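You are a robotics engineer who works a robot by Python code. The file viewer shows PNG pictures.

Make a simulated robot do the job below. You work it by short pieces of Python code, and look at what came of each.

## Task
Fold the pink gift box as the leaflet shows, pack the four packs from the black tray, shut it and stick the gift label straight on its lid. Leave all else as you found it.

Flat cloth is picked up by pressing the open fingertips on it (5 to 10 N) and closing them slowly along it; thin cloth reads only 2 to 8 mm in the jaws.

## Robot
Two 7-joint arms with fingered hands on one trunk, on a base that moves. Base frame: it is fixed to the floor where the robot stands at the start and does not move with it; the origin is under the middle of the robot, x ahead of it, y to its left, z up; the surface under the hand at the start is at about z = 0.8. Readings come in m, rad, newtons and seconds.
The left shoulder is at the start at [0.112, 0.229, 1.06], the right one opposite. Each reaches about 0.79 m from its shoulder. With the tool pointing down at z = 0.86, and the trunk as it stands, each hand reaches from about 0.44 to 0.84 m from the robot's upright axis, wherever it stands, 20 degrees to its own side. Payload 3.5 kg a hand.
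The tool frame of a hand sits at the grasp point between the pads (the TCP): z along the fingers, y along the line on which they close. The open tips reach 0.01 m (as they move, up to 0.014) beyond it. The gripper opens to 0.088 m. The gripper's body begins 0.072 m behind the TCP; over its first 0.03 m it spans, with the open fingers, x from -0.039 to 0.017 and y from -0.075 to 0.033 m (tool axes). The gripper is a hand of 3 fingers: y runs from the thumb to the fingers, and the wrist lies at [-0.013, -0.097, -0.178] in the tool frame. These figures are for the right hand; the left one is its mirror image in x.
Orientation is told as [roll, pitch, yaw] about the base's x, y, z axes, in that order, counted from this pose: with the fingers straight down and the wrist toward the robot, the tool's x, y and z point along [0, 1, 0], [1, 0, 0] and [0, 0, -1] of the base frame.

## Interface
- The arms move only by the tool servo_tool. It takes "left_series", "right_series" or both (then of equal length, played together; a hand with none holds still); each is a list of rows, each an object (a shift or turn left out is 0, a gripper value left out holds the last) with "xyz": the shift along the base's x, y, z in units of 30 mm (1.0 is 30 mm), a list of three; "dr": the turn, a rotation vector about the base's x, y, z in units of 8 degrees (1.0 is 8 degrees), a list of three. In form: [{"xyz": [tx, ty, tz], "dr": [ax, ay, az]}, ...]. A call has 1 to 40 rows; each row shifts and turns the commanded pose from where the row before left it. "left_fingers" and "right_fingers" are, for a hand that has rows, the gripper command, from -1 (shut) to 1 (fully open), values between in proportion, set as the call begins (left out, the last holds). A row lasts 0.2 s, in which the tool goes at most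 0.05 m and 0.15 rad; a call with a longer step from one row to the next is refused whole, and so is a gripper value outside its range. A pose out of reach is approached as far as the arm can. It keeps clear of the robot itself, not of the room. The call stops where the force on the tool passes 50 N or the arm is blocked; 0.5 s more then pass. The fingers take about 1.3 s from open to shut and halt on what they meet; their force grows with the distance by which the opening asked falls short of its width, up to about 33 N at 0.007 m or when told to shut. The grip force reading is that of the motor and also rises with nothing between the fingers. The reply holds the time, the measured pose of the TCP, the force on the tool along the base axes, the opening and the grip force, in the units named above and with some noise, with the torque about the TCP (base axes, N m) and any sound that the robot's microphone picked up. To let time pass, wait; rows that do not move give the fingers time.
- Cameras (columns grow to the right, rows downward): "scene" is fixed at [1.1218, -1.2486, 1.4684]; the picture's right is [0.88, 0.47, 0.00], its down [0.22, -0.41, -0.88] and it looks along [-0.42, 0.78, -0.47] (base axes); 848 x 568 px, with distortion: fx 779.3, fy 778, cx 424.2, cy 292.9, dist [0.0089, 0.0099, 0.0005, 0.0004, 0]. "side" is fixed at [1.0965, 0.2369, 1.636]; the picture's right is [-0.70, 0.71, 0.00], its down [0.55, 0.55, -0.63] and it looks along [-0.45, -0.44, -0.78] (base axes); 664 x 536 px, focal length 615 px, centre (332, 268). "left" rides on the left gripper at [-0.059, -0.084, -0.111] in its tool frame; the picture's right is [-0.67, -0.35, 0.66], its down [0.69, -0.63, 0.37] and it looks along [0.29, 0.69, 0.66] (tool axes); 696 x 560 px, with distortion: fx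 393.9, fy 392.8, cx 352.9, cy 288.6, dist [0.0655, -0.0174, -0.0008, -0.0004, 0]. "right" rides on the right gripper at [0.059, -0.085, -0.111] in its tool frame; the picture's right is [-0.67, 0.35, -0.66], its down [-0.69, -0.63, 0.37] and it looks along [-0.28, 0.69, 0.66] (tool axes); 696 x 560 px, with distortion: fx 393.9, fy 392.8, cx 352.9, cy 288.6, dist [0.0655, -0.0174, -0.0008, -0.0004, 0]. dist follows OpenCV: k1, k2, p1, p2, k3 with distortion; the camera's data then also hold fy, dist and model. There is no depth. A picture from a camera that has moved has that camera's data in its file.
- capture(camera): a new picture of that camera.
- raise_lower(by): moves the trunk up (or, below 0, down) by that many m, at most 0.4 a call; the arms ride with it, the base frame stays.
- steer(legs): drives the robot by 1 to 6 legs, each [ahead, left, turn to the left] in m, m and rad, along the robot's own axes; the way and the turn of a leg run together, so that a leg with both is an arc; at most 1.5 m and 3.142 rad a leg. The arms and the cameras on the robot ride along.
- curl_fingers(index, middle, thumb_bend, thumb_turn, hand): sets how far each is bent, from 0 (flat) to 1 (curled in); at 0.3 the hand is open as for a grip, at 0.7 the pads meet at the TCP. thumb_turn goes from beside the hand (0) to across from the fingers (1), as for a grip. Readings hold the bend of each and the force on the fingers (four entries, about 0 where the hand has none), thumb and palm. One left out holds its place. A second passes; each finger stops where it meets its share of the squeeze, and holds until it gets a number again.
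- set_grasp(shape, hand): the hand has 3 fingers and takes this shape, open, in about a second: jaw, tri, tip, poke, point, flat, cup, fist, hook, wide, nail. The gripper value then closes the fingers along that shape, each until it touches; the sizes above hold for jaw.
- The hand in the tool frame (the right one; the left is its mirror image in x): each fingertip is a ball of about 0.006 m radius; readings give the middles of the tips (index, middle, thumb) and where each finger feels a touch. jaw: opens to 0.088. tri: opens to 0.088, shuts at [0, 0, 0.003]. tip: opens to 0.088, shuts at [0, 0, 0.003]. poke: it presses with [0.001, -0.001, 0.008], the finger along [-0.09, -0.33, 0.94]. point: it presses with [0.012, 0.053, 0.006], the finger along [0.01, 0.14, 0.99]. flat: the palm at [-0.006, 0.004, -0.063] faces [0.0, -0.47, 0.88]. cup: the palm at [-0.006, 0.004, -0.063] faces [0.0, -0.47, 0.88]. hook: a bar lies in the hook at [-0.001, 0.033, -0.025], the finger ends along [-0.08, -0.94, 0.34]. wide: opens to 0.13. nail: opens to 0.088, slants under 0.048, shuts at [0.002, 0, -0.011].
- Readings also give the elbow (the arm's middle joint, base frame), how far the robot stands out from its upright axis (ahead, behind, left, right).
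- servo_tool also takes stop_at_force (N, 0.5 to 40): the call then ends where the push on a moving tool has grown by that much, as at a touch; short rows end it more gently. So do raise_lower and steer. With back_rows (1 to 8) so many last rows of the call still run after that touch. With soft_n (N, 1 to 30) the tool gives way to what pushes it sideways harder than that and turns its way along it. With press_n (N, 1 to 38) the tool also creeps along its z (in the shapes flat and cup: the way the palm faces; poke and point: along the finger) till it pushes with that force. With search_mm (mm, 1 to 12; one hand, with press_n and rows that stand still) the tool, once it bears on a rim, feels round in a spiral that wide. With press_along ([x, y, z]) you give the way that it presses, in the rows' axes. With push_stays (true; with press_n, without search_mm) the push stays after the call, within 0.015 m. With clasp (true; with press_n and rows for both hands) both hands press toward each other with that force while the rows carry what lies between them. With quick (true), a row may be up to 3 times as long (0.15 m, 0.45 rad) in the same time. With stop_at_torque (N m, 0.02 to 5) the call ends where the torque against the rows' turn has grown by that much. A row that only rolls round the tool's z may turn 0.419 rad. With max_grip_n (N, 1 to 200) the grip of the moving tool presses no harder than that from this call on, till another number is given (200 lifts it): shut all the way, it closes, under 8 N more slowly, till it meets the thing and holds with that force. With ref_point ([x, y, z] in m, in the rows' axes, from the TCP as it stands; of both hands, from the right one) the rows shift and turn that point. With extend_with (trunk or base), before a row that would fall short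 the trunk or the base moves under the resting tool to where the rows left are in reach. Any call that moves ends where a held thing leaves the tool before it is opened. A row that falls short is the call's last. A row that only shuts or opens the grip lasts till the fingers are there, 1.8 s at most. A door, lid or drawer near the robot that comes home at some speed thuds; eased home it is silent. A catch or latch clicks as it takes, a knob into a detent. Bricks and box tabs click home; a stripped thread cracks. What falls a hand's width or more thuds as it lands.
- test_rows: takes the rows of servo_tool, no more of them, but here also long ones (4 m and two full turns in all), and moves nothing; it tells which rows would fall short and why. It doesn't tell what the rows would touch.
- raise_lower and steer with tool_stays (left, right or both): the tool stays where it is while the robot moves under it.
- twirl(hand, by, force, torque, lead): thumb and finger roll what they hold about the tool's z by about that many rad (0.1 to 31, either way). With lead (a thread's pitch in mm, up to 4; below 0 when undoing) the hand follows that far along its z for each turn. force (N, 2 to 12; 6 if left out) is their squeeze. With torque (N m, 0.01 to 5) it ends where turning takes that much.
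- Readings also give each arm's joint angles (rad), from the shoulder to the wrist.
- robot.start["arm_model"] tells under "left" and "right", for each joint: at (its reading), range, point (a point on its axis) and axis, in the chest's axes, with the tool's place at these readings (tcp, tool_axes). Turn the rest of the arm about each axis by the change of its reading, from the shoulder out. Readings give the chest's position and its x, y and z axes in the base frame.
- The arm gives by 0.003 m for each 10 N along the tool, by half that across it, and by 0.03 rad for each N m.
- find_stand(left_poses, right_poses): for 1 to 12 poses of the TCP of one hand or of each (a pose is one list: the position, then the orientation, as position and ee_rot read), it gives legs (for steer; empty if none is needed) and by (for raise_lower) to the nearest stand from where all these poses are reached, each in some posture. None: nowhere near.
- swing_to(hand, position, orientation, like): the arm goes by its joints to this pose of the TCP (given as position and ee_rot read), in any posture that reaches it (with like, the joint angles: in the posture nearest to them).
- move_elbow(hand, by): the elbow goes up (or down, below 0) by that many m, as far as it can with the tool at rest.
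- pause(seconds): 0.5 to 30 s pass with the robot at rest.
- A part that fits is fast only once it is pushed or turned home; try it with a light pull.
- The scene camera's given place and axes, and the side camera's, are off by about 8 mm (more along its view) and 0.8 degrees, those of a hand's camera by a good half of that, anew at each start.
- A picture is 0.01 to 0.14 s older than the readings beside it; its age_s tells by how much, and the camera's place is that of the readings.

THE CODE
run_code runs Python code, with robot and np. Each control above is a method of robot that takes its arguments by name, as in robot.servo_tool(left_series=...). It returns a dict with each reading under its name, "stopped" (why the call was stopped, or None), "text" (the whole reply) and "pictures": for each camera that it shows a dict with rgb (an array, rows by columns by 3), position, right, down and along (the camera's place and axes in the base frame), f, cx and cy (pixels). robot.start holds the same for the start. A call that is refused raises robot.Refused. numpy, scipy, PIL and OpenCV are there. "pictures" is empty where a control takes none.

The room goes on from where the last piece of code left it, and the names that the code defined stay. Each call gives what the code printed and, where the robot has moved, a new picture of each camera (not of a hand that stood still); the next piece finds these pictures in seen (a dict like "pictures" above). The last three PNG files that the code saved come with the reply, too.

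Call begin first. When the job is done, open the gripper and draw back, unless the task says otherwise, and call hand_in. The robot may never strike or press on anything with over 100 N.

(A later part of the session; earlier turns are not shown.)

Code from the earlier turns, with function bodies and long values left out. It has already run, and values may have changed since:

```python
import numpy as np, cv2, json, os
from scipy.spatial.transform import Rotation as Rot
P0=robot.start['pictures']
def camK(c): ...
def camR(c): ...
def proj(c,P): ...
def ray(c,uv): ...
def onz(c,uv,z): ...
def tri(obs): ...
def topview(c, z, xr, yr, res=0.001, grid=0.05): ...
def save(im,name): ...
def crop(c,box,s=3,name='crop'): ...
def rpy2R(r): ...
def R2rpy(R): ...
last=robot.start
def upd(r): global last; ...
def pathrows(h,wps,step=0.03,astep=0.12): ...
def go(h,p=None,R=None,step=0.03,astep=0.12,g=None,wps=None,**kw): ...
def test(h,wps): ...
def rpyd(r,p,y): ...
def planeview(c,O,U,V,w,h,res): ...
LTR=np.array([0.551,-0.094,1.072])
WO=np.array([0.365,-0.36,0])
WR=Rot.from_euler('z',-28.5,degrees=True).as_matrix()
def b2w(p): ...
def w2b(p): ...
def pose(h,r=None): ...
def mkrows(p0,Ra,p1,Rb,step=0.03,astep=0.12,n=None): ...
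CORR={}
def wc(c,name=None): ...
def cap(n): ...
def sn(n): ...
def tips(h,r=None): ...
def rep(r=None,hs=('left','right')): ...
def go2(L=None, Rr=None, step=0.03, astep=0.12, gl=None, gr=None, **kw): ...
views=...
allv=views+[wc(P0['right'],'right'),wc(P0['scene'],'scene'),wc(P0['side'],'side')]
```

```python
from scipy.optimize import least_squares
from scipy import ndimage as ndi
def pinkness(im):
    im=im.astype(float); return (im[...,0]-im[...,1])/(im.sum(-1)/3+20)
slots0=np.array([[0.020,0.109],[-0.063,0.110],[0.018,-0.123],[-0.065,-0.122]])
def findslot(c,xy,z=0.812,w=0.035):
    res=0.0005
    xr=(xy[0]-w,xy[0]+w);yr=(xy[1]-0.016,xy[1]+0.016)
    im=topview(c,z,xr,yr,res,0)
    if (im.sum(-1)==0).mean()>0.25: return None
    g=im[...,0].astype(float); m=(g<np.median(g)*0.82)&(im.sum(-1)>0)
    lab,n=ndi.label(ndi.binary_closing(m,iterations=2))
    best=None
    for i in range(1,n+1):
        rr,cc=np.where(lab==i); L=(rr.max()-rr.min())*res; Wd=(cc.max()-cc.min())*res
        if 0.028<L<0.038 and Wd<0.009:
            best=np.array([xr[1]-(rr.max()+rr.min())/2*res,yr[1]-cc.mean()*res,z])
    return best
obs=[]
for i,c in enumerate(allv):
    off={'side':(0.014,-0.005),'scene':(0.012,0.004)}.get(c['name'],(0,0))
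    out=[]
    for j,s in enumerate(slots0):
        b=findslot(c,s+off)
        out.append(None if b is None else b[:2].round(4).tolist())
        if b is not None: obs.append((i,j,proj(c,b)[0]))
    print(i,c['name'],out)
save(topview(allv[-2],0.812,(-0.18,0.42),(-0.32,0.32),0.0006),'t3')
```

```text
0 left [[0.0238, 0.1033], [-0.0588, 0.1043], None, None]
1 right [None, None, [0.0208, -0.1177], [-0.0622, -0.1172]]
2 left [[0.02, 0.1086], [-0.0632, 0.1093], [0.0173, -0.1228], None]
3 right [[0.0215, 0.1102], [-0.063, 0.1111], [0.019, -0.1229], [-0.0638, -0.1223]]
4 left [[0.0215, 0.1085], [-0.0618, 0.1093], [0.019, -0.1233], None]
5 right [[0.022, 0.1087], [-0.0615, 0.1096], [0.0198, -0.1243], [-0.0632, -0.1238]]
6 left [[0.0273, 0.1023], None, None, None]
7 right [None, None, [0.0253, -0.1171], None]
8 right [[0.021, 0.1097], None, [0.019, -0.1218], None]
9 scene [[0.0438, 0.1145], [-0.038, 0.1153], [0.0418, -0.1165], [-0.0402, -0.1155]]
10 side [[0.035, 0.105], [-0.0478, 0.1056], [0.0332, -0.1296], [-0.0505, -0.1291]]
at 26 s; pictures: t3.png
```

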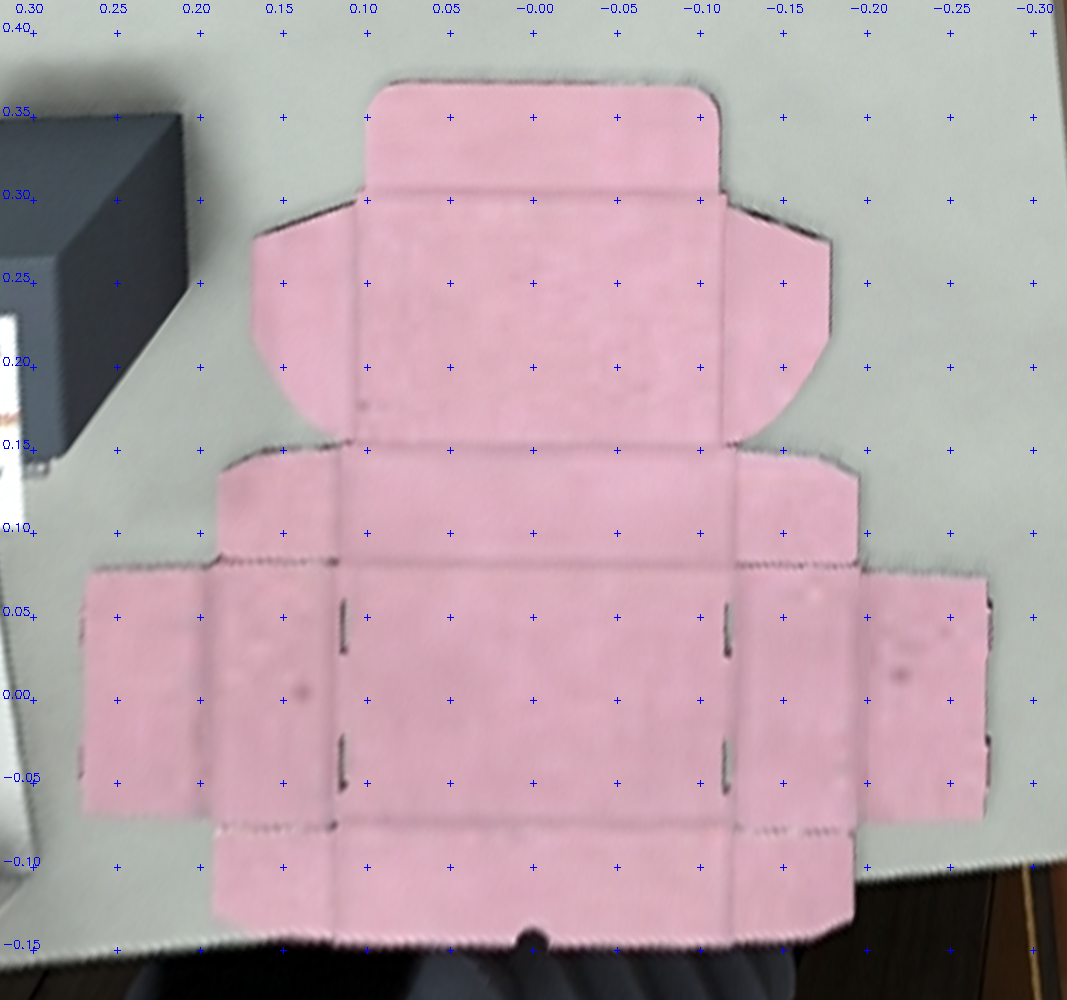

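```python
feat={'dustR':(0.248,-0.182),'dustL':(0.256,0.166),'earBR':(0.108,-0.200),'earBL':(0.113,0.186),'gapBR':(0.057,-0.200),'gapBL':(0.060,0.187),
'rollBR':(0.049,-0.279),'rollBL':(0.053,0.265),'tuckR':(0.340,-0.112),'tuckL':(0.343,0.092),'gapFR':(-0.104,-0.2),'gapFL':(-0.102,0.187),'rollFR':(-0.097,-0.278),'rollFL':(-0.093,0.266),
'nR':(0.127,-0.125),'nL':(0.131,0.11),'tR':(0.277,-0.119),'tL':(0.280,0.10)}
fn=list(feat)
def patch(c,xy,w,res=0.0005,z=0.812):
    im=topview(c,z,(xy[0]-w,xy[0]+w),(xy[1]-w,xy[1]+w),res,0)
    bad=(im.max(-1)<95).mean()
    return np.clip(pinkness(im),0.02,0.17).astype(np.float32),bad
def offs(i,xy):
    o=[(proj_[1],onz(allv[i],[proj_[2]],0.812)[0][:2]-slots0[proj_[1]]) for proj_ in obs if proj_[0]==i and proj_[1]<4]
    return np.mean([a[1] for a in o],0)
obs=[o for o in obs if o[1]<4]
for j,n in enumerate(fn):
    xy=np.array(feat[n]); T,_=patch(allv[9],xy+offs(9,xy),0.012)
    s=n
    for i,c in enumerate(allv):
        o=offs(i,xy); I,bad=patch(c,xy+o,0.019)
        if bad>0.06: continue
        m=cv2.matchTemplate(cv2.GaussianBlur(I,(0,0),1.5),cv2.GaussianBlur(T,(0,0),1.0),cv2.TM_CCOEFF_NORMED)
        k=np.unravel_index(m.argmax(),m.shape)
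        if m.max()<0.9 or min(k)==0 or max(k)>=m.shape[0]-1: continue
        q=xy+o+np.array([0.007-k[0]*0.0005,0.007-k[1]*0.0005])
        obs.append((i,4+j,proj(c,[*q,0.812])[0])); s+=' %d'%i
    print(s)
X0=np.array([[*s,0.812] for s in slots0]+[[*feat[n],0.812] for n in fn])
extra=[((0.5,-0.45,0.81),[(1,(490,166)),(2,(296,33)),(4,(297,36)),(7,(447,104)),(10,(97,118))]),
       ((0.0365,0.3225,1.072),[(9,(452,144)),(10,(444,171))]),
       ((0.0784,0.3271,0.812),[(9,(466,288)),(10,(400,295)),(0,(327,420)),(6,(305,451))])]
for X,ol in extra:
    for i,uv in ol: obs.append((i,len(X0),np.array(uv,float)))
    X0=np.vstack([X0,X])
names=['left','right','scene','side']
def unpack(x):
    return {n:x[6*k:6*k+6] for k,n in enumerate(names)}, x[24:24+6*len(allv)].reshape(-1,6), x[24+6*len(allv):].reshape(-1,3)
def resid(x):
    global CORR
    C,V,X=unpack(x); r=[]
    cs=[]
    for i,c in enumerate(allv):
        CORR={c['name']:C[c['name']]+V[i]}; cs.append(wc(c['raw'],c['name']))
    for i,j,uv in obs: r+=list((proj(cs[i],X[j])[0]-uv)/0.7)
    for n in names:
        s=(0.004,0.008) if n in('left','right') else (0.009,0.014)
        r+=list(C[n][:3]/s[0])+list(C[n][3:]/s[1])
    for i,c in enumerate(allv):
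        k=1 if c['name'] in('left','right') else 0.01
        r+=list(V[i][:3]/(0.0006*k))+list(V[i][3:]/(0.002*k))
    r+=list((X[:4,2]-X[:4,2].mean())/0.0002)+list((X-X0).ravel()/0.1)
    return np.array(r)
sol=least_squares(resid,np.r_[np.zeros(24+6*len(allv)),X0.ravel()],loss='soft_l1',x_scale=0.001,max_nfev=40)
C,V,X=unpack(sol.x); rr=resid(sol.x); CORR=C
print(C); print('rms',np.sqrt(np.mean(rr[:2*len(obs)]**2))*0.7)
for n,x in zip(['s']*4+fn+['tabc','leaf','leafb'],X): print(n,x)
```

```text
dustR 1 2 4 7 9 10
dustL 0 3 5 6 8 9
earBR 2 3 4 5 7 9 10
earBL 2 3 4 5 8 9
gapBR 1 2 3 4 5 7 9 10
gapBL 0 2 3 4 5 6 8 9 10
rollBR 3 5 7 9 10
rollBL 2 4 6 9
tuckR 1 2 4 7 8 9 10
tuckL 0 3 5 6 8 9 10
gapFR 1 3 9 10
gapFL 0 9 10
rollFR 9 10
rollFL 9
nR 1 2 4 7 8 9 10
nL 0 3 5 6 8 9 10
tR 1 2 4 7 8 9 10
tL 0 3 5 6 8 9
{'left': array([-0.0063,  0.0019,  0.0054, -0.0039,  0.0038,  0.0015]), 'right': array([ 0.0049, -0.0019,  0.0062,  0.0034, -0.0033,  0.0013]), 'scene': array([ 0.0021, -0.0033, -0.0146,  0.0018,  0.0066,  0.    ]), 'side': array([ 0.0026, -0.0014, -0.008 ,  0.0071, -0.0017, -0.0012])}
rms 0.24746031627059054
s [0.0317 0.1111 0.8075]
s [-0.0524  0.112   0.8075]
s [ 0.0295 -0.1236  0.8075]
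s [-0.0543 -0.1229  0.8075]
dustR [ 0.264  -0.183   0.8077]
dustL [0.272  0.1719 0.8078]
earBR [ 0.1218 -0.2021  0.8077]
earBL [0.127  0.1918 0.8078]
gapBR [ 0.0673 -0.202   0.8063]
gapBL [0.0709 0.1918 0.8072]
rollBR [ 0.0614 -0.2829  0.8072]
rollBL [0.0657 0.2722 0.8079]
tuckR [ 0.3592 -0.1098  0.808 ]
tuckL [0.3612 0.097  0.8074]
gapFR [-0.097  -0.2024  0.8064]
gapFL [-0.0947  0.1931  0.8067]
rollFR [-0.0891 -0.2825  0.8069]
rollFL [-0.0859  0.2724  0.8061]
nR [ 0.1406 -0.1249  0.8068]
nL [0.1438 0.1131 0.8069]
tR [ 0.2932 -0.1184  0.8071]
tL [0.2958 0.1048 0.8068]
tabc [ 0.5269 -0.3042  0.8057]
leaf [0.0291 0.323  1.0703]
leafb [0.0705 0.3277 0.8054]
at 26 s; pictures: none, as the robot has not moved
```

```python
def drawtips(c,T,box=None,s=4,rad=0.006):
    uv=proj(c,T); 
    if box is None:
        box=(max(0,int(uv[:,0].min()-40)),max(0,int(uv[:,1].min()-40)),int(uv[:,0].max()+40),int(uv[:,1].max()+40))
    im=crop(c,box,s,None)
    for t,q in zip(T,uv):
        d=(t-c['position'])@c['along']
        cv2.circle(im,(int((q[0]-box[0]+0.5)*s),int((q[1]-box[1]+0.5)*s)),int(c['f']*rad/d*s),(255,0,0),1)
    return im
def hs(ims):
    H=max(i.shape[0] for i in ims)
    return np.hstack([np.pad(i,((0,H-i.shape[0]),(0,4),(0,0))) for i in ims])
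st=robot.start
save(hs([drawtips(wc(P0[h],h),tips(h,st),s=3) for h in('left','right')]),'a')
save(hs([drawtips(wc(P0[n],n),tips(h,st),s=4) for h in('left','right') for n in('scene','side')]),'b')
```

```text
at 26 s; pictures: a.png
```

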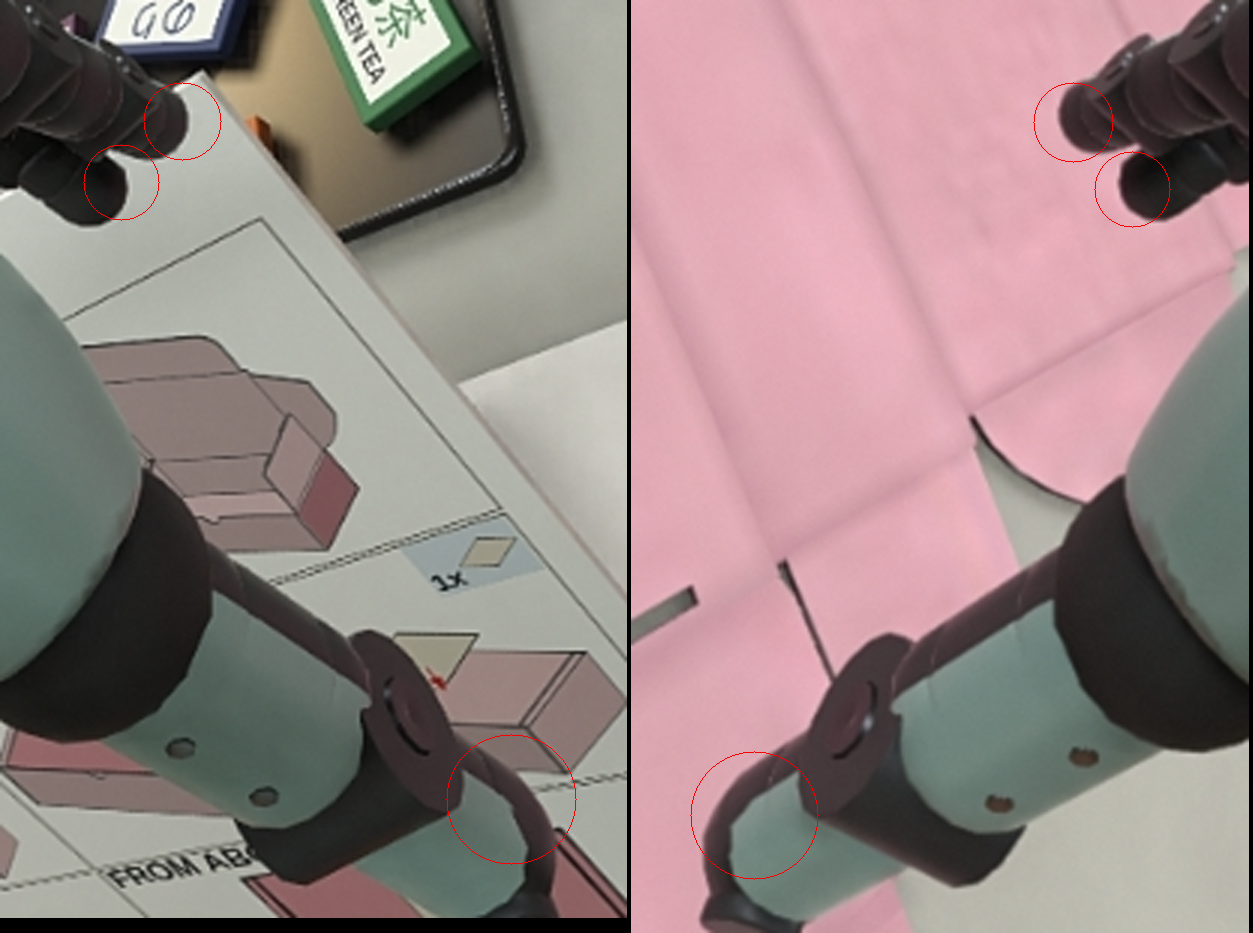

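View /workdir/runs/start0/b.png

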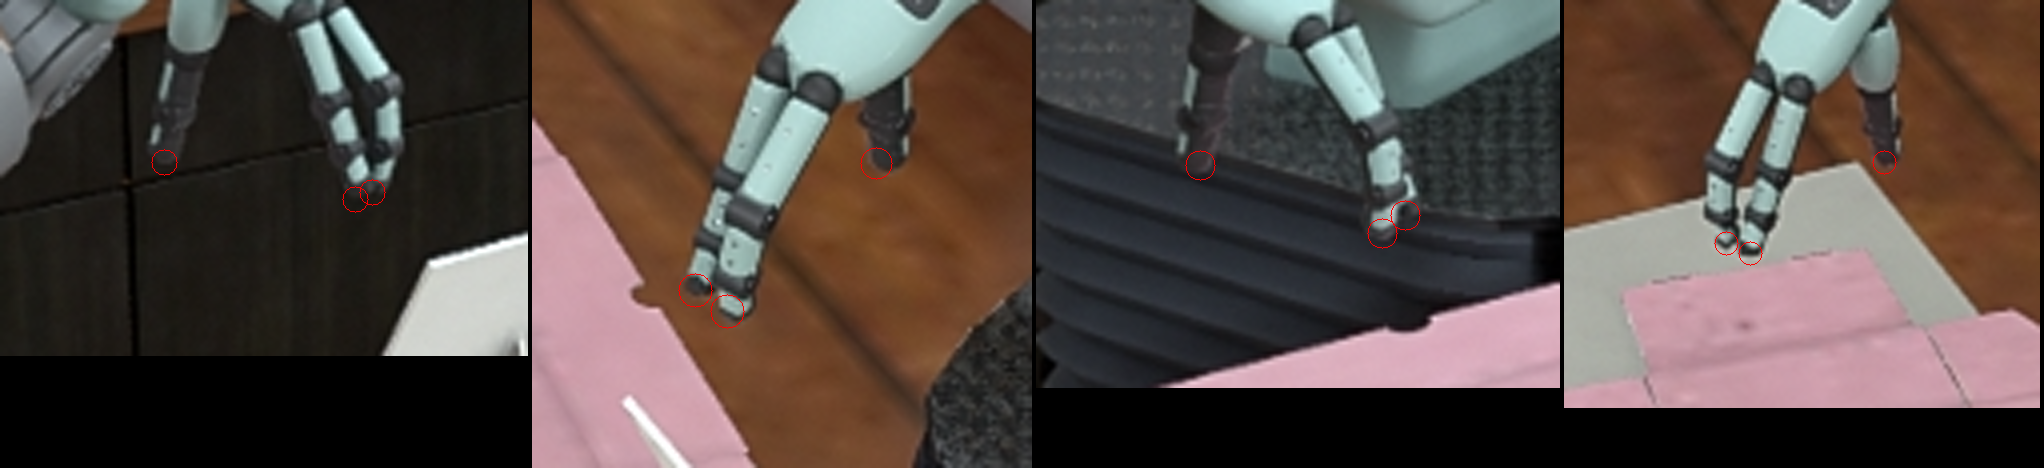

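```python
AM=robot.start['arm_model']
def chest(r=None):
    r=r or last
    return b2w(r['chest position']), WR.T@np.array(r['chest axes']).T
def rodr(a,t):
    K=np.array([[0,-a[2],a[1]],[a[2],0,-a[0]],[-a[1],a[0],0]]); return np.eye(3)+np.sin(t)*K+(1-np.cos(t))*K@K
_AM={h:dict(at=np.array(m['at']),pt=np.array(m['point']),ax=np.array(m['axis'])/np.linalg.norm(m['axis'],axis=1,keepdims=True),rg=np.array(m['range']),tcp=np.array(m['tcp']),R=np.array(m['tool_axes']).T) for h,m in AM.items()}
def fk(h,q,ch=None):
    m=_AM[h]; t,R=ch or chest(); t=t.copy(); R=R.copy(); P=[];A=[]
    for i in range(7):
        P.append(R@m['pt'][i]+t); A.append(R@m['ax'][i])
        Ri=rodr(m['ax'][i],q[i]-m['at'][i]); t=t+R@(m['pt'][i]-Ri@m['pt'][i]); R=R@Ri
    return R@m['tcp']+t,R@m['R'],np.array(P),np.array(A)
def ik(h,p,R,q0,ch=None,it=60,ctr=0.02):
    m=_AM[h]; q=np.array(q0,float); lo,hi=m['rg'][:,0]+0.03,m['rg'][:,1]-0.03; ch=ch or chest()
    for k in range(it):
        pp,RR,P,A=fk(h,q,ch)
        e=np.r_[p-pp,0.3*cv2.Rodrigues(R@RR.T)[0].ravel()]
        if np.linalg.norm(e)<3e-4: break
        J=np.vstack([np.cross(A,pp-P).T,0.3*A.T])
        dq=J.T@np.linalg.solve(J@J.T+1e-3*np.eye(6),e)
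        s=np.abs(dq).max(); 
        if s>0.4: dq*=0.4/s
        q=np.clip(q+dq,lo,hi)
    return q,np.linalg.norm(e)
def margin(h,q):
    rg=_AM[h]['rg']; return np.minimum(q-rg[:,0],rg[:,1]-q)
def iks(h,p,R,n=40,ch=None,seed=0):
    rng=np.random.default_rng(seed); rg=_AM[h]['rg']; out=[]
    for _ in range(n):
        q,e=ik(h,np.array(p,float),R,rng.uniform(rg[:,0],rg[:,1]),ch)
        if e<1e-3: out.append(q)
    return sorted(out,key=lambda q:-margin(h,q).min())
for h in('left','right'):
    p,R,P,A=fk(h,last[h+'_joint angles']); print(h,p,pose(h)[0],np.degrees(R2rpy(R)),P[3],b2w(last[h+'_elbow']),last[h+'_joint angles'])
for h,s in(('left',1),('right',-1)):
  for yaw in (0,-45,-90):
    print(h,yaw)
    for q in iks(h,(0,0.1*s,0.82),rpyd(0,0,yaw*s),30)[:6]: print('  ',q.round(2),margin(h,q).min().round(2),fk(h,q)[2][3].round(2))
```

```text
left [0.0578 0.1019 1.0245] [0.0602 0.1001 1.0219] [ 0.2652 14.7316 14.8093] [-0.1985  0.3008  1.2215] [-0.1995  0.2958  1.2219] [2.402, 0.85, -1.831, 1.333, -1.77, 1.609, -2.463]
right [ 0.0575 -0.156   1.0262] [ 0.0596 -0.1584  1.0218] [ -0.3232  14.7419 -14.9005] [-0.1671 -0.3481  1.102 ] [-0.1699 -0.3486  1.1023] [1.847, 0.89, -0.904, 1.391, 2.128, -2.33, 1.934]
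left 0
   [ 0.94  0.33 -0.36  1.96  1.1  -2.39  1.57] 0.47 [-0.24  0.28  0.82]
   [ 0.91  0.24 -0.29  1.96  1.03 -2.42  1.5 ] 0.44 [-0.25  0.26  0.81]
   [ 0.91  0.22 -0.28  1.96  1.01 -2.42  1.47] 0.44 [-0.25  0.26  0.8 ]
   [ 0.88  0.09 -0.18  1.96  2.16  2.43  2.61] 0.39 [-0.26  0.22  0.79]
   [ 0.85 -0.19  0.01  1.96  0.54 -2.33  0.95] 0.21 [-0.29  0.15  0.79]
   [ 1.78  0.98 -1.53  1.99 -2.67  1.48 -1.98] 0.19 [-0.18  0.38  1.07]
left -45
   [ 0.9   0.19 -0.03  1.87  1.36 -2.26  0.58] 0.59 [-0.25  0.26  0.8 ]
   [ 0.9   0.11  0.03  1.87  1.33 -2.33  0.55] 0.51 [-0.26  0.23  0.8 ]
   [ 0.94 -0.18  0.28  1.87  1.16 -2.52  0.37] 0.22 [-0.27  0.15  0.8 ]
   [ 0.94 -0.18  0.29  1.87  1.15 -2.52  0.37] 0.22 [-0.27  0.15  0.8 ]
   [ 2.37  0.89 -2.42  1.89 -1.99  0.15 -2.15] 0.15 [-0.2   0.33  1.2 ]
   [ 2.44  0.82 -2.53  1.88  0.49 -0.06  1.83] 0.03 [-0.2   0.3   1.22]
left -90
   [ 1.24  0.82 -0.71  1.55 -1.98  1.59  1.92] 0.89 [-0.2   0.38  0.94]
   [ 1.21  0.78 -0.64  1.55 -2.06  1.66  1.9 ] 0.81 [-0.2   0.38  0.93]
   [ 1.41  0.95 -1.02  1.56  2.22 -1.33 -0.41] 0.65 [-0.19  0.4   0.99]
   [ 1.05  0.31 -0.05  1.54  1.98 -2.42  0.05] 0.44 [-0.22  0.28  0.84]
   [ 2.16  0.93 -2.19  1.56 -0.43  0.74  1.54] 0.37 [-0.18  0.34  1.15]
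   [ 1.05  0.18  0.09  1.54  2.01 -2.67  0.17] 0.19 [-0.22  0.24  0.83]
right 0
   [ 0.94  0.33 -0.36  1.96  1.1  -2.38  1.56] 0.48 [-0.24 -0.28  0.82]
   [ 0.91  0.24 -0.29  1.96  1.03 -2.41  1.48] 0.45 [-0.25 -0.26  0.81]
   [ 0.91  0.22 -0.27  1.96  1.   -2.42  1.46] 0.45 [-0.25 -0.25  0.8 ]
   [ 0.88  0.09 -0.18  1.96  2.17  2.42  2.61] 0.39 [-0.27 -0.22  0.79]
   [ 0.85 -0.19  0.01  1.96  0.54 -2.32  0.95] 0.21 [-0.29 -0.15  0.79]
   [ 1.78  0.99 -1.53  1.99 -2.67  1.48 -1.98] 0.19 [-0.18 -0.38  1.07]
right -45
   [ 0.9   0.19 -0.03  1.87  1.36 -2.26  0.57] 0.59 [-0.26 -0.25  0.8 ]
   [ 0.9   0.11  0.04  1.87  1.33 -2.33  0.54] 0.51 [-0.26 -0.23  0.8 ]
   [ 0.94 -0.18  0.29  1.87  1.16 -2.52  0.37] 0.22 [-0.27 -0.15  0.8 ]
   [ 0.95 -0.19  0.29  1.87  1.15 -2.52  0.36] 0.22 [-0.27 -0.15  0.8 ]
   [ 2.38  0.88 -2.43  1.88 -2.01  0.13 -2.12] 0.13 [-0.2  -0.32  1.21]
   [ 2.44  0.82 -2.53  1.88  0.48 -0.05  1.83] 0.04 [-0.2  -0.3   1.22]
right -90
   [ 1.25  0.82 -0.71  1.55 -1.97  1.58  1.92] 0.89 [-0.2  -0.38  0.94]
   [ 1.21  0.78 -0.64  1.54 -2.05  1.66  1.89] 0.81 [-0.2  -0.38  0.93]
   [ 1.41  0.95 -1.01  1.56  2.22 -1.33 -0.42] 0.65 [-0.19 -0.4   0.99]
   [ 1.05  0.31 -0.05  1.53  1.98 -2.42  0.04] 0.44 [-0.22 -0.28  0.84]
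   [ 2.16  0.93 -2.19  1.55 -0.42  0.74  1.53] 0.37 [-0.18 -0.34  1.15]
   [ 1.05  0.19  0.08  1.53  2.   -2.64  0.14] 0.22 [-0.22 -0.25  0.84]
at 26 s; pictures: none, as the robot has not moved
```

```python
go2([((-0.10,0.08,1.08),rpyd(0,0,0))],[((-0.08,-0.30,1.05),rpyd(0,0,0))]); rep()
r=upd(robot.raise_lower(by=0.12)); rep(); print(chest(), r['trunk travel left (down, up)'],r['left_joint angles'],r['right_joint angles'])
def swing(h,p,R,like=None):
    a=dict(hand=h,position=w2b(p).tolist(),orientation=R2rpy(WR@R).tolist())
    if like is not None: a['like']=[float(v) for v in like]
    return upd(robot.swing_to(**a))
p=np.array([-0.05,0.12,1.12]);R=rpyd(0,0,-30)
q,e=ik('left',p,R,last['right_joint angles']); print(q,e,fk('left',q)[2][3])
q0=np.array(last['left_joint angles'])
for t in np.linspace(0,1,11):
    pp,RR,P,A=fk('left',q0+(q-q0)*t); print(pp.round(2),P[3].round(2),P[5].round(2))
```

```text
t 28.2 stopped None
left [-0.1007  0.0796  1.0818] [ 0.2  0.3 -0. ] F [-0.2  0.2  0.5] w 0.0806 g 0.0 ff [0.0, 0.0, 0.0, 0.0, 0.1, 0.0] elb [-0.29  0.37  1.27]
right [-0.0794 -0.2995  1.0493] [-0.2 -0.1  0.3] F [0.5 0.2 0. ] w 0.0001 g 0.1 ff [0.1, 0.1, 0.1, 0.0, 0.0, 0.0] elb [-0.33 -0.51  1.1 ]
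  > left joints allow a turn about the tool's z of: [0.698, -5.236]
  > right joints allow a turn about the tool's z of: [1.047, -1.396]
t 30.2 stopped None
left [-0.099   0.0796  1.2004] [0.1 0.  0. ] F [-0.4 -0.5  0.6] w 0.0806 g 0.0 ff [0.0, 0.0, 0.1, 0.1, 0.1, 0.0] elb [-0.3   0.36  1.38]
right [-0.079  -0.3013  1.168 ] [ 0.1 -0.2  0.5] F [ 0.1 -0.6 -0.1] w 0.0001 g 0.1 ff [0.1, 0.0, 0.0, 0.0, 0.0, 0.0] elb [-0.37 -0.5   1.25]
(array([-0.5521, -0.0019,  1.1679]), array([[ 0.9926,  0.0022,  0.1209],
       [-0.002 ,  1.    , -0.0012],
       [-0.121 ,  0.0009,  0.9927]])) [-0.245, 0.21] [2.33, 1.066, -1.597, 1.958, -2.004, 1.597, -2.222] [1.388, 1.545, -0.724, 2.0, 2.004, -1.758, 1.368]
[ 1.4299  1.0306 -0.7834  1.8991  1.8405 -1.7016  1.1487] 0.00016647616016295943 [-0.2511  0.4161  1.1914]
[-0.1   0.08  1.2 ] [-0.3   0.36  1.38] [-0.2   0.09  1.38]
[-0.14  0.    1.2 ] [-0.29  0.37  1.37] [-0.19  0.09  1.37]
[-0.18 -0.06  1.23] [-0.28  0.37  1.35] [-0.19  0.1   1.36]
[-0.18 -0.09  1.3 ] [-0.27  0.37  1.33] [-0.18  0.1   1.36]
[-0.15 -0.09  1.36] [-0.26  0.38  1.31] [-0.17  0.11  1.35]
[-0.09 -0.06  1.39] [-0.25  0.38  1.29] [-0.16  0.12  1.34]
[-0.02 -0.02  1.38] [-0.25  0.39  1.27] [-0.16  0.13  1.33]
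[0.02 0.03 1.32] [-0.25  0.4   1.25] [-0.15  0.14  1.33]
[0.03 0.07 1.25] [-0.25  0.4   1.23] [-0.14  0.15  1.32]
[0.   0.1  1.17] [-0.25  0.41  1.21] [-0.13  0.16  1.31]
[-0.05  0.12  1.12] [-0.25  0.42  1.19] [-0.13  0.18  1.3 ]
at 30 s; pictures: scene, right, left, side
```

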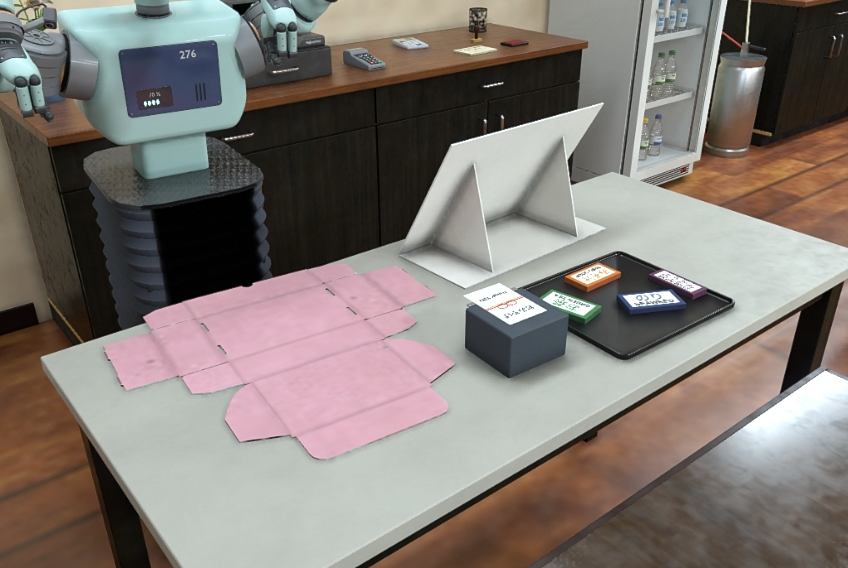

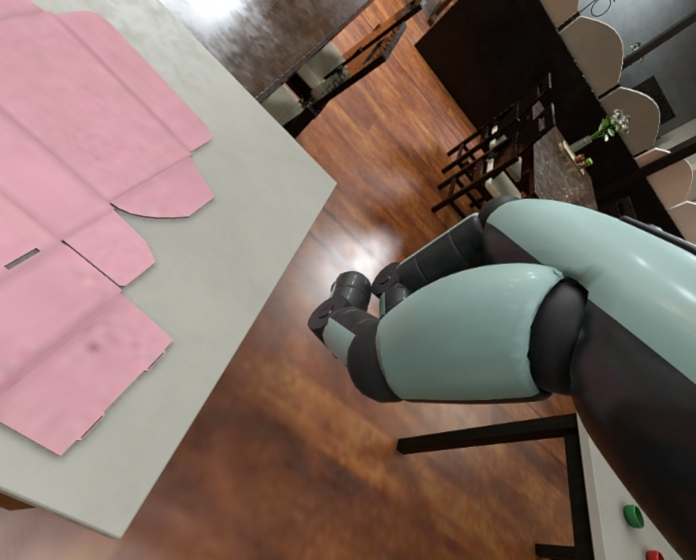

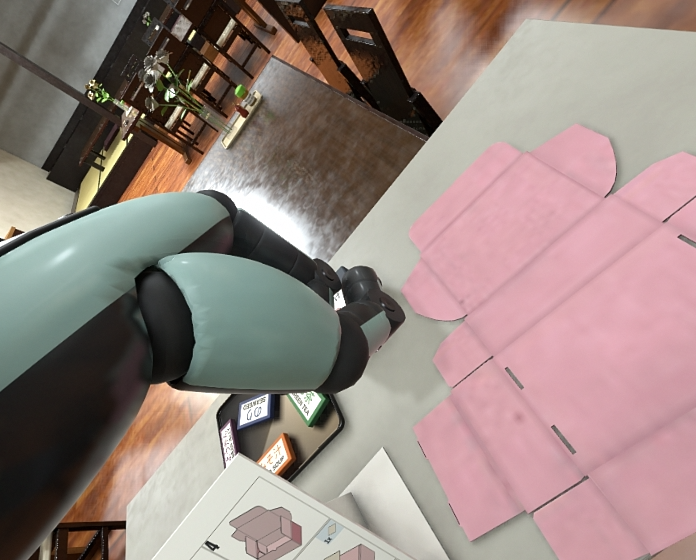

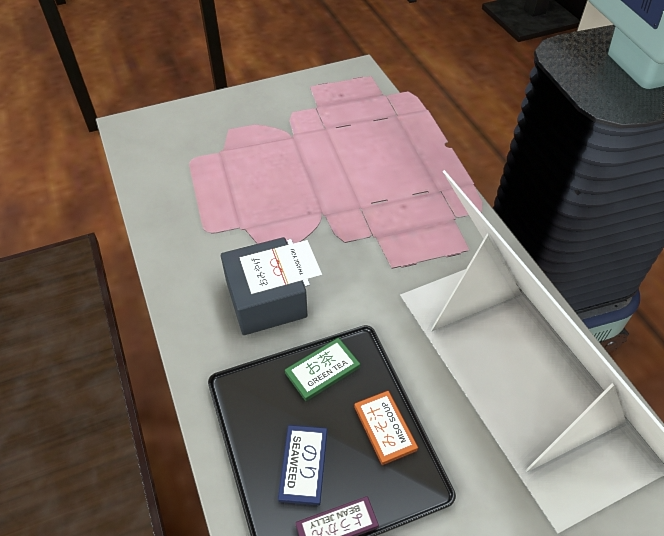

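```python
cR=sn('right')
print('leg foot',onz(cR,[(402,447)],0.0),'corner',onz(cR,[(575,413)],0.75),onz(cR,[(575,413)],0.9),'button',onz(cR,[(634,516)],0.8))
print('table corners',onz(cR,[(122,538),(335,183)],0.806))
try:
    swing('left',p,R,q); rep(); print(last['left_joint angles'])
except robot.Refused as e: print(e)
```

```text
leg foot [[ 0.7074 -1.3808  0.    ]] corner [[ 0.7391 -1.3646  0.75  ]] [[ 0.484  -1.0469  0.9   ]] button [[ 0.5255 -1.5586  0.8   ]]
table corners [[-0.1145 -0.3708  0.806 ]
 [ 0.5201 -0.3033  0.806 ]]
t 34.9 stopped None
left [-0.0501  0.1191  1.1203] [  0.2   0.1 -30.4] F [ 0.6 -0.3  0.6] w 0.0806 g 0.2 ff [0.0, 0.0, 0.0, 0.0, 0.0, 0.0] elb [-0.25  0.42  1.2 ]
right [-0.0805 -0.2996  1.1688] [ 0.1 -0.2  0.5] F [-0.6  0.1 -0.1] w 0.0001 g 0.0 ff [0.1, 0.0, 0.0, 0.0, 0.0, 0.0] elb [-0.37 -0.5   1.25]
[1.454, 1.054, -0.812, 1.909, 1.85, -1.674, 1.141]
at 35 s; pictures: scene, left, side
```

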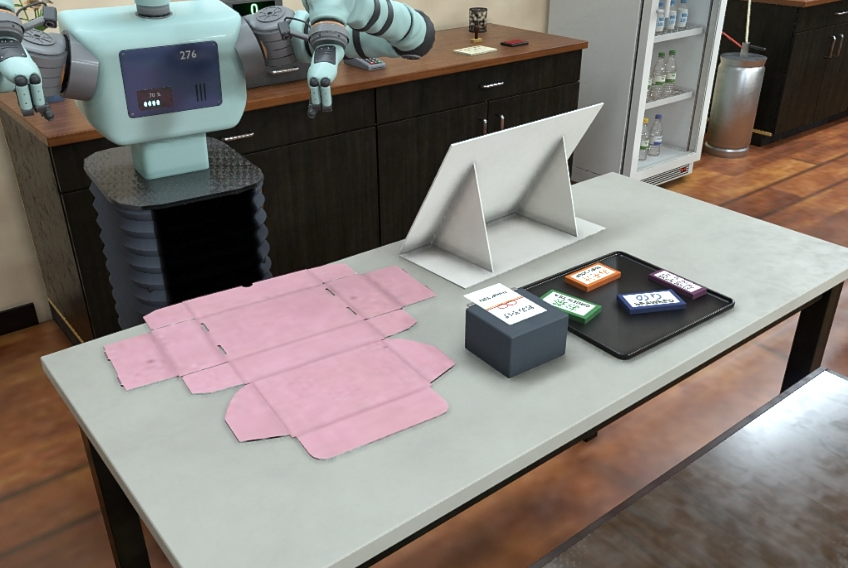

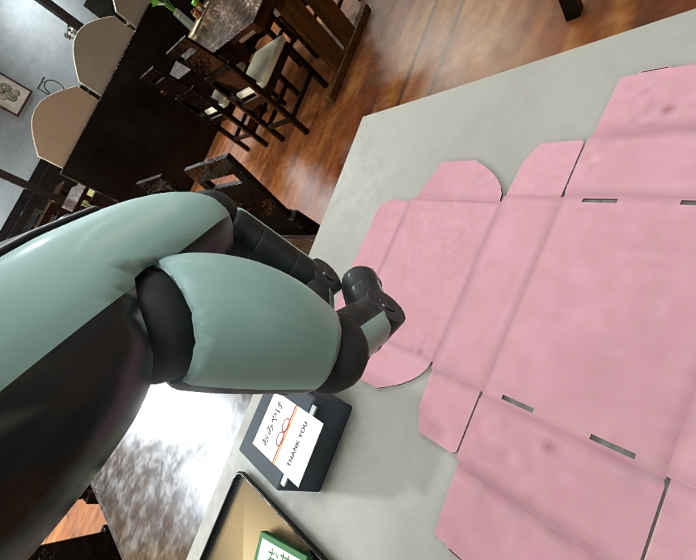

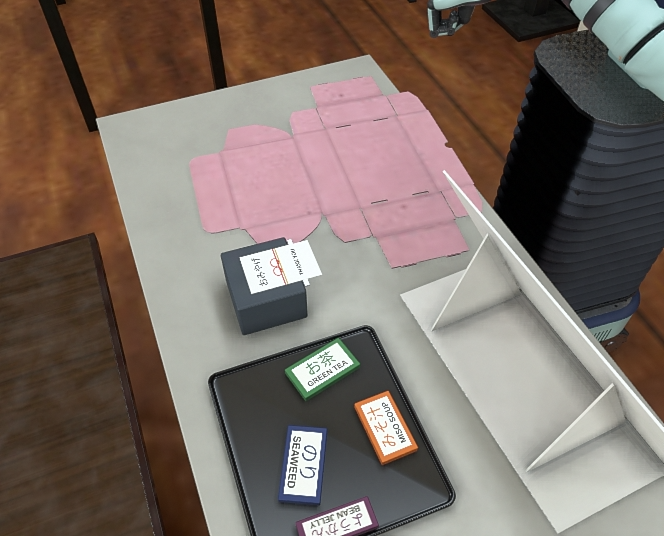

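```python
r=upd(robot.set_grasp(shape='poke',hand='left')); print(r['left_fingertips'],r['left_bend'])
r=upd(robot.set_grasp(shape='point',hand='right')); print(r['right_fingertips'],r['right_bend'])
Rl=rpyd(0,0,-45)
go('left',(0.03,0.06,0.86),Rl); rep(hs=['left'])
go('left',(0.03,0.06,0.825),Rl)
r=go('left',(0.03,0.06,0.805),Rl,step=0.002,stop_at_force=3); rep(hs=['left']); print(tips('left'), r['left_joint angles'])
r=upd(robot.pause(seconds=0.6)); rep(hs=['left']); print(tips('left'))
```

```text
[[-0.0007, 0.0065, 0.0043], [0.0078, -0.0023, -0.0347], [-0.0089, 0.0009, -0.0319]] [0.65, 0.9, 1.0, 0.94]
[[0.0119, 0.0564, -0.0009], [-0.0079, -0.0064, -0.0436], [0.0156, 0.0277, -0.0222]] [0.26, 0.96, 1.0, 0.65]
t 40.7 stopped None
left [0.0305 0.0599 0.8624] [ -0.4   0.2 -44.6] F [0.3 0.5 0.1] w 0.0002 g 0.2 ff [0.0, 0.0, 0.0, 0.0, 0.0, 0.1] elb [-0.24  0.34  1.04]
  > left joints allow a turn about the tool's z of: [1.047, -2.269]
t 43.8 stopped stopped in row 8 (left hand): the force on the tool changed by as much as was asked; the commanded pose now lies on the row's line, as far along as the tool got
left [0.0305 0.0599 0.8119] [  0.2  -0.3 -45.1] F [-0.2 -0.5  0.9] w 0.0002 g 0.1 ff [0.0, 0.0, 0.0, 0.0, 0.0, 0.0] elb [-0.25  0.32  1.02]
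  > left joints allow a turn about the tool's z of: [0.873, -2.094]
  > stopped in row 8 (left hand): the force on the tool changed by as much as was asked; the commanded pose now lies on the row's line, as far along as the tool got
[[0.0278 0.0596 0.8106]
 [0.0343 0.0672 0.8508]
 [0.0242 0.0588 0.8468]] [1.028, 0.541, -0.934, 1.265, 1.286, -1.011, 0.286]
t 44.4 stopped None
left [0.0304 0.06   0.8121] [  0.2  -0.3 -45.1] F [-0.2  0.2 -0.2] w 0.0002 g 0.2 ff [0.1, 0.0, 0.0, 0.0, 0.0, 0.0] elb [-0.25  0.32  1.02]
  > left_mean force: [-0.27, 0.11, -0.21]
  > right_mean force: [-0.35, 0.18, 0.31]
[[0.0277 0.0597 0.8108]
 [0.0341 0.0672 0.851 ]
 [0.025  0.0582 0.8474]]
at 44 s; pictures: scene, left, side
```

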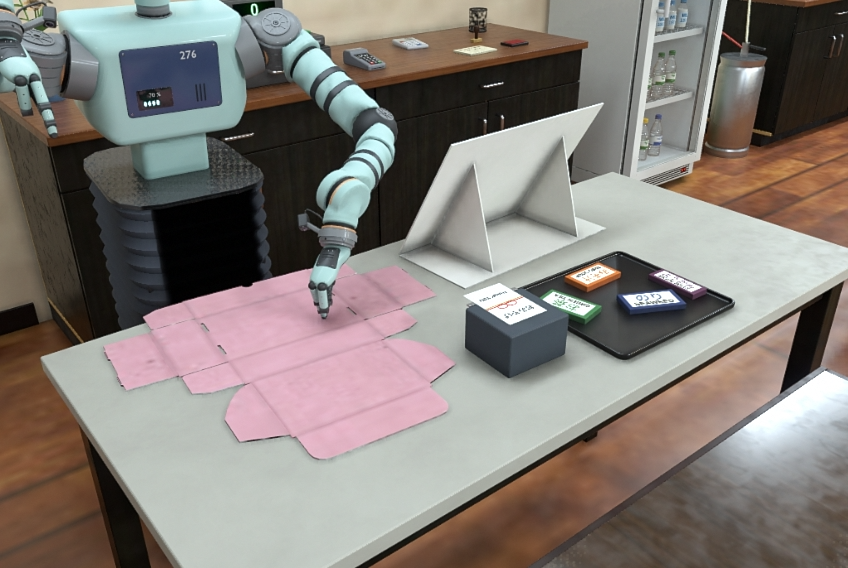

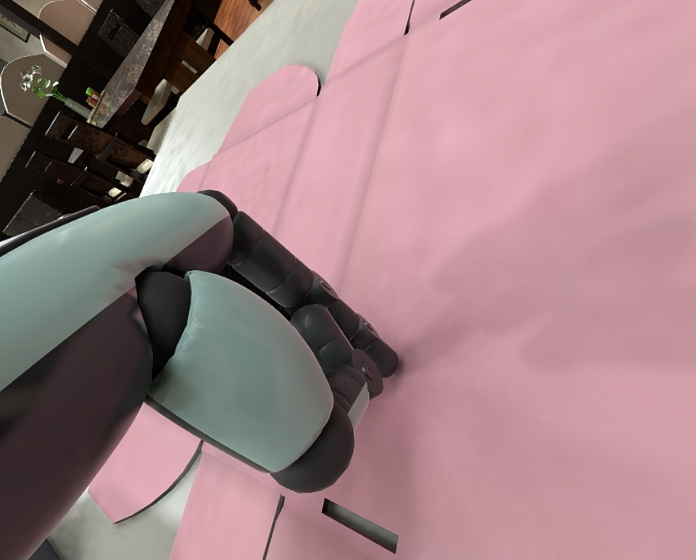

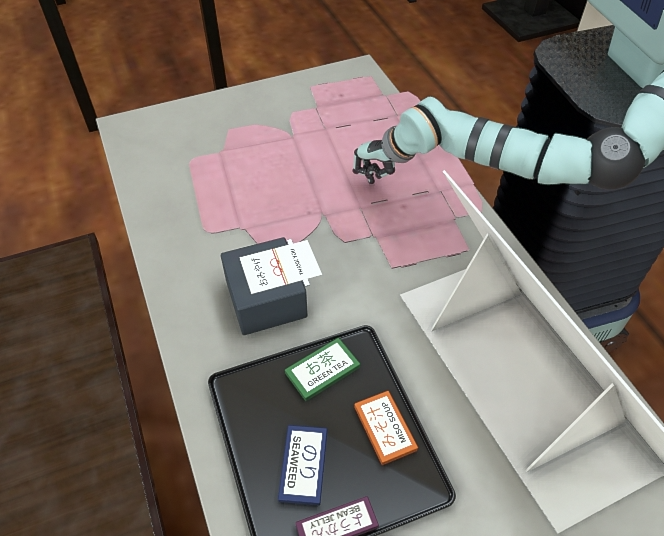

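```python
def rel(h,d,n=1,hold=0,dr=(0,0,0),**kw):
    rows=[{'xyz':(WR@np.array(d,float)/n/0.03).tolist(),'dr':(WR@np.array(dr,float)/n/8).tolist()} for _ in range(n)]+[{'xyz':[0,0,0]}]*hold
    return upd(robot.servo_tool(**{h+'_series':rows},**kw))
def mf(h,r=None):
    r=r or last
    return np.array(r.get(h+'_mean force',r[h+'_wrist_force']))@WR
for k in range(4):
    r=rel('left',(0,0,-0.001),1,4); print(pose('left')[0],tips('left')[0],mf('left').round(1),r['left_finger forces'],r['left_fingertips'][0],r['left_bend'])
print(r['text'])
```

```text
[0.0306 0.0598 0.8123] [0.0301 0.0583 0.8096] [ 0.1 -0.4  1.6] [1.9, 0.1, 0.1, 0.0, 0.1, 0.0] [-0.0014, 0.0007, 0.0027] [0.71, 0.93, 1.0, 1.0]
[0.0305 0.0599 0.8122] [0.0289 0.0579 0.8087] [ 0.8 -0.   4.3] [4.1, 0.0, 0.0, 0.0, 0.1, 0.1] [-0.0025, 0.0003, 0.0035] [0.71, 0.93, 1.0, 1.0]
[0.0315 0.0593 0.8108] [0.0297 0.0589 0.8085] [ 1.7 -0.2  7.4] [6.6, 0.0, 0.1, 0.0, 0.0, 0.2] [-0.0016, -0.001, 0.0023] [0.71, 0.93, 1.0, 1.0]
[0.0301 0.0601 0.8123] [0.0288 0.0586 0.8092] [1.6 0.3 7.7] [8.1, 0.0, 0.1, 0.0, 0.1, 0.0] [-0.0019, 0.0002, 0.0031] [0.71, 0.93, 1.0, 1.0]
time: 48.9
left_position: [0.4201, -0.3215, 0.8123]
left_ee_rot: [0.0, 0.001, -1.285]
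left_wrist_force: [1.0, 0.6, 8.4]
left_mean force: [1.5, -0.5, 7.74]
left_ft_torque: [-0.05, -0.02, 0.0]
left_gripper_width: 0.0002
left_gripper_force: 0.0
left_shape: poke
left_bend: [0.71, 0.93, 1.0, 1.0]
left_finger forces: [8.1, 0.0, 0.1, 0.0, 0.1, 0.0]
left_fingertips: [[-0.0019, 0.0002, 0.0031], [0.0079, -0.0023, -0.0389], [-0.0049, -0.0024, -0.0353]]
left_touch: [[-0.0039, 0.0031, 0.0083], -, -]
left_joint angles: [1.03, 0.538, -0.935, 1.257, 1.293, -1.016, 0.283]
left_elbow: [0.3021, 0.0415, 1.0245]
right_position: [0.1518, -0.585, 1.1691]
right_ee_rot: [0.002, -0.004, -0.489]
right_wrist_force: [-0.9, -0.5, 0.5]
right_mean force: [-0.21, 0.05, 0.3]
right_ft_torque: [-0.01, 0.01, -0.02]
right_gripper_width: 0.0001
right_gripper_force: 0.1
right_shape: point
right_bend: [0.28, 1.0, 1.0, 0.87]
right_finger forces: [0.1, 0.0, 0.0, 0.1, 0.0, 0.0]
right_fingertips: [[0.0125, 0.0535, -0.0005], [-0.0084, -0.0067, -0.0481], [0.0151, 0.0259, -0.0218]]
right_joint angles: [1.391, 1.546, -0.724, 2.002, 2.011, -1.763, 1.372]
right_elbow: [-0.2022, -0.6262, 1.2474]
left joints allow a turn about the tool's z of: [0.873, -2.094]
trunk travel left (down, up): [-0.244, 0.21]
robot x, y, heading: [-0.1313, -0.0921, -0.499]
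stands out: [0.629, 0.259, 0.399, 0.569]
chest position: [-0.1214, -0.0971, 1.1676]
chest axes: [[0.8715, -0.4755, -0.1203], [0.479, 0.8778, 0.0009], [0.1052, -0.0584, 0.9927]]
at 49 s; pictures: scene, side
```

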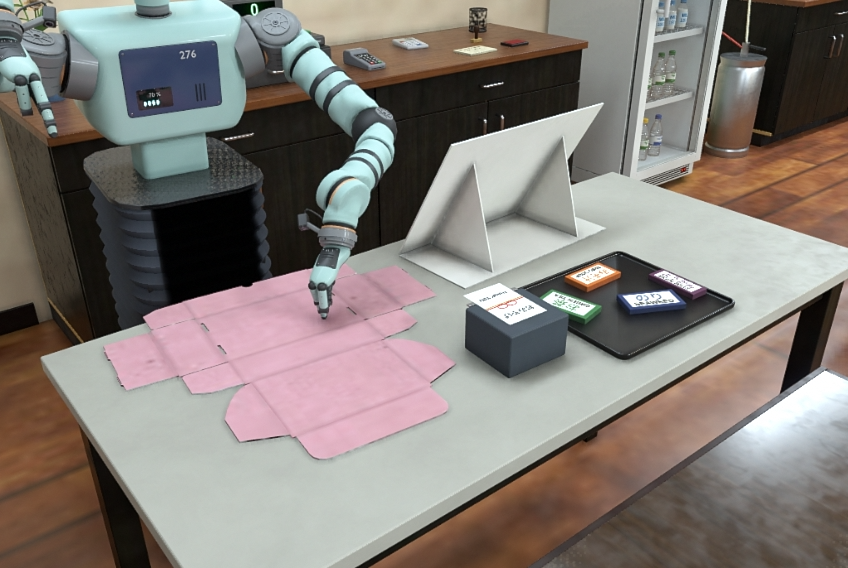

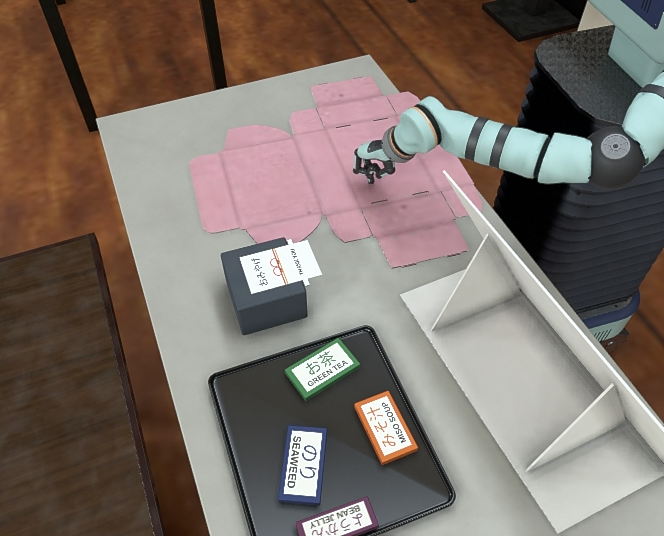

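```python
cL=cap('left'); allv.append(cL); i=len(allv)-1
b=findslot(cL,(-0.0,0.11),z=0.804,w=0.06); print(b)
obs.append((i,0,proj(cL,b)[0]))
xprev=np.r_[sol.x[:24+6*11],np.zeros(6),sol.x[24+6*11:]]
def resid2(x):
    r=resid(x); C,V,X=unpack(x)
    return np.r_[r,(X[:4,2].mean()-0.8037)/0.0002]
sol=least_squares(resid2,xprev,loss='soft_l1',x_scale=0.001,max_nfev=30)
C,V,X=unpack(sol.x); rr=resid(sol.x); CORR=C
print(C); print('rms',np.sqrt(np.mean(rr[:2*len(obs)]**2))*0.7); print(V[-1],X[:4])
ZB=0.804
BC=X[:4,:2].mean(0); d=(X[0]+X[1]-X[2]-X[3]); BY=-np.arctan2(d[0],d[1]); print(BC,np.degrees(BY))
def Bf(): return np.array([*BC,ZB]),Rot.from_euler('z',BY).as_matrix()
def B(x,y,z=0):
    o,R=Bf(); return o+R@np.array([x,y,z])
def toB(p):
    o,R=Bf(); return (np.array(p)-o)@R
def inB(c):
    o,R=Bf(); d=dict(c); d['position']=toB(c['position']); d['right'],d['down'],d['along']=camR(c)@R; return d
def rc(c): return wc(c['raw'],c['name'])
for n,x in zip(fn,X[4:]): print(n,toB(x))
save(topview(inB(rc(allv[5])),0,(-0.17,0.39),(-0.30,0.30),0.0005),'t1')
save(hs([drawtips(wc(P0[h],h),tips(h,st),s=2) for h in('left','right')]+[drawtips(cap('scene'),tips('left'),s=5),drawtips(rc(cL),tips('left'),s=2)]),'a')
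```

```text
None
Traceback (most recent call last):
  File "code21", line 9, in <module>
    sol=least_squares(resid2,xprev,loss='soft_l1',x_scale=0.001,max_nfev=30)
ValueError: Residuals are not finite in the initial point.
at 49 s; pictures: none, as the robot has not moved
```

```python
obs.pop()
q=onz(cL,[(325,498.5),(397.5,536),(396.5,553.5),(322.5,514)],0.804); print(q)
obs.append((len(allv)-1,0,proj(cL,q.mean(0))[0]))
sol=least_squares(resid2,xprev,loss='soft_l1',x_scale=0.001,max_nfev=30)
C,V,X=unpack(sol.x); rr=resid(sol.x); CORR=C
print(C); print('rms',np.sqrt(np.mean(rr[:2*len(obs)]**2))*0.7); print(V[-1],X[:4])
ZB=0.804
BC=X[:4,:2].mean(0); d=(X[0]+X[1]-X[2]-X[3]); BY=-np.arctan2(d[0],d[1]); print(BC,np.degrees(BY))
def Bf(): return np.array([*BC,ZB]),Rot.from_euler('z',BY).as_matrix()
def B(x,y,z=0):
    o,R=Bf(); return o+R@np.array([x,y,z])
def toB(p):
    o,R=Bf(); return (np.array(p)-o)@R
def inB(c):
    o,R=Bf(); d=dict(c); d['position']=toB(c['position']); d['right'],d['down'],d['along']=camR(c)@R; return d
def rc(c): return wc(c['raw'],c['name'])
for n,x in zip(fn,X[4:]): print(n,toB(x))
save(topview(inB(rc(allv[9])),0,(-0.17,0.39),(-0.30,0.30),0.0005),'t1')
save(hs([drawtips(wc(P0[h],h),tips(h,st),s=2) for h in('left','right')]+[drawtips(cap('scene'),tips('left'),s=5),drawtips(rc(cL),tips('left'),s=2)]),'a')
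```

```text
[[0.0503 0.1106 0.804 ]
 [0.0168 0.111  0.804 ]
 [0.0162 0.1154 0.804 ]
 [0.0498 0.1155 0.804 ]]
{'left': array([-0.0044,  0.0025,  0.0083, -0.0035,  0.0035,  0.0001]), 'right': array([ 0.0022, -0.0012,  0.0089,  0.0043, -0.0037,  0.0003]), 'scene': array([ 0.0007,  0.0005, -0.0131,  0.0014,  0.0054, -0.0004]), 'side': array([ 0.0015,  0.0005, -0.0054,  0.0076, -0.0026, -0.0019])}
rms 0.22948025045849416
[-0.0001 -0.0002  0.0001 -0.0004  0.0001 -0.0001] [[ 0.0316  0.1114  0.8037]
 [-0.0525  0.1123  0.8037]
 [ 0.0291 -0.1233  0.8037]
 [-0.0547 -0.1225  0.8037]]
[-0.0116 -0.0056] -0.5801189320629238
dustR [ 0.2771 -0.1747 -0.0004]
dustL [ 0.2819  0.1803 -0.0001]
earBR [ 0.135  -0.195  -0.0004]
earBL [ 0.1367  0.1989 -0.    ]
gapBR [ 0.0805 -0.1955 -0.0017]
gapBL [ 0.0806  0.1984 -0.0006]
rollBR [ 0.0752 -0.2764 -0.0008]
rollBL [0.0746 0.2787 0.0002]
tuckR [ 0.3716 -0.1007 -0.0001]
tuckL [ 0.3717  0.1062 -0.0006]
gapFR [-0.0839 -0.1973 -0.0016]
gapFL [-0.0851  0.1983 -0.0011]
rollFR [-0.0752 -0.2774 -0.0011]
rollFL [-0.0756  0.2768 -0.0008]
nR [ 0.1531 -0.1177 -0.0011]
nL [ 0.1542  0.1204 -0.0009]
tR [ 0.3056 -0.1098 -0.001 ]
tL [ 0.3063  0.1134 -0.0012]
at 49 s; pictures: t1.png, a.png
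```

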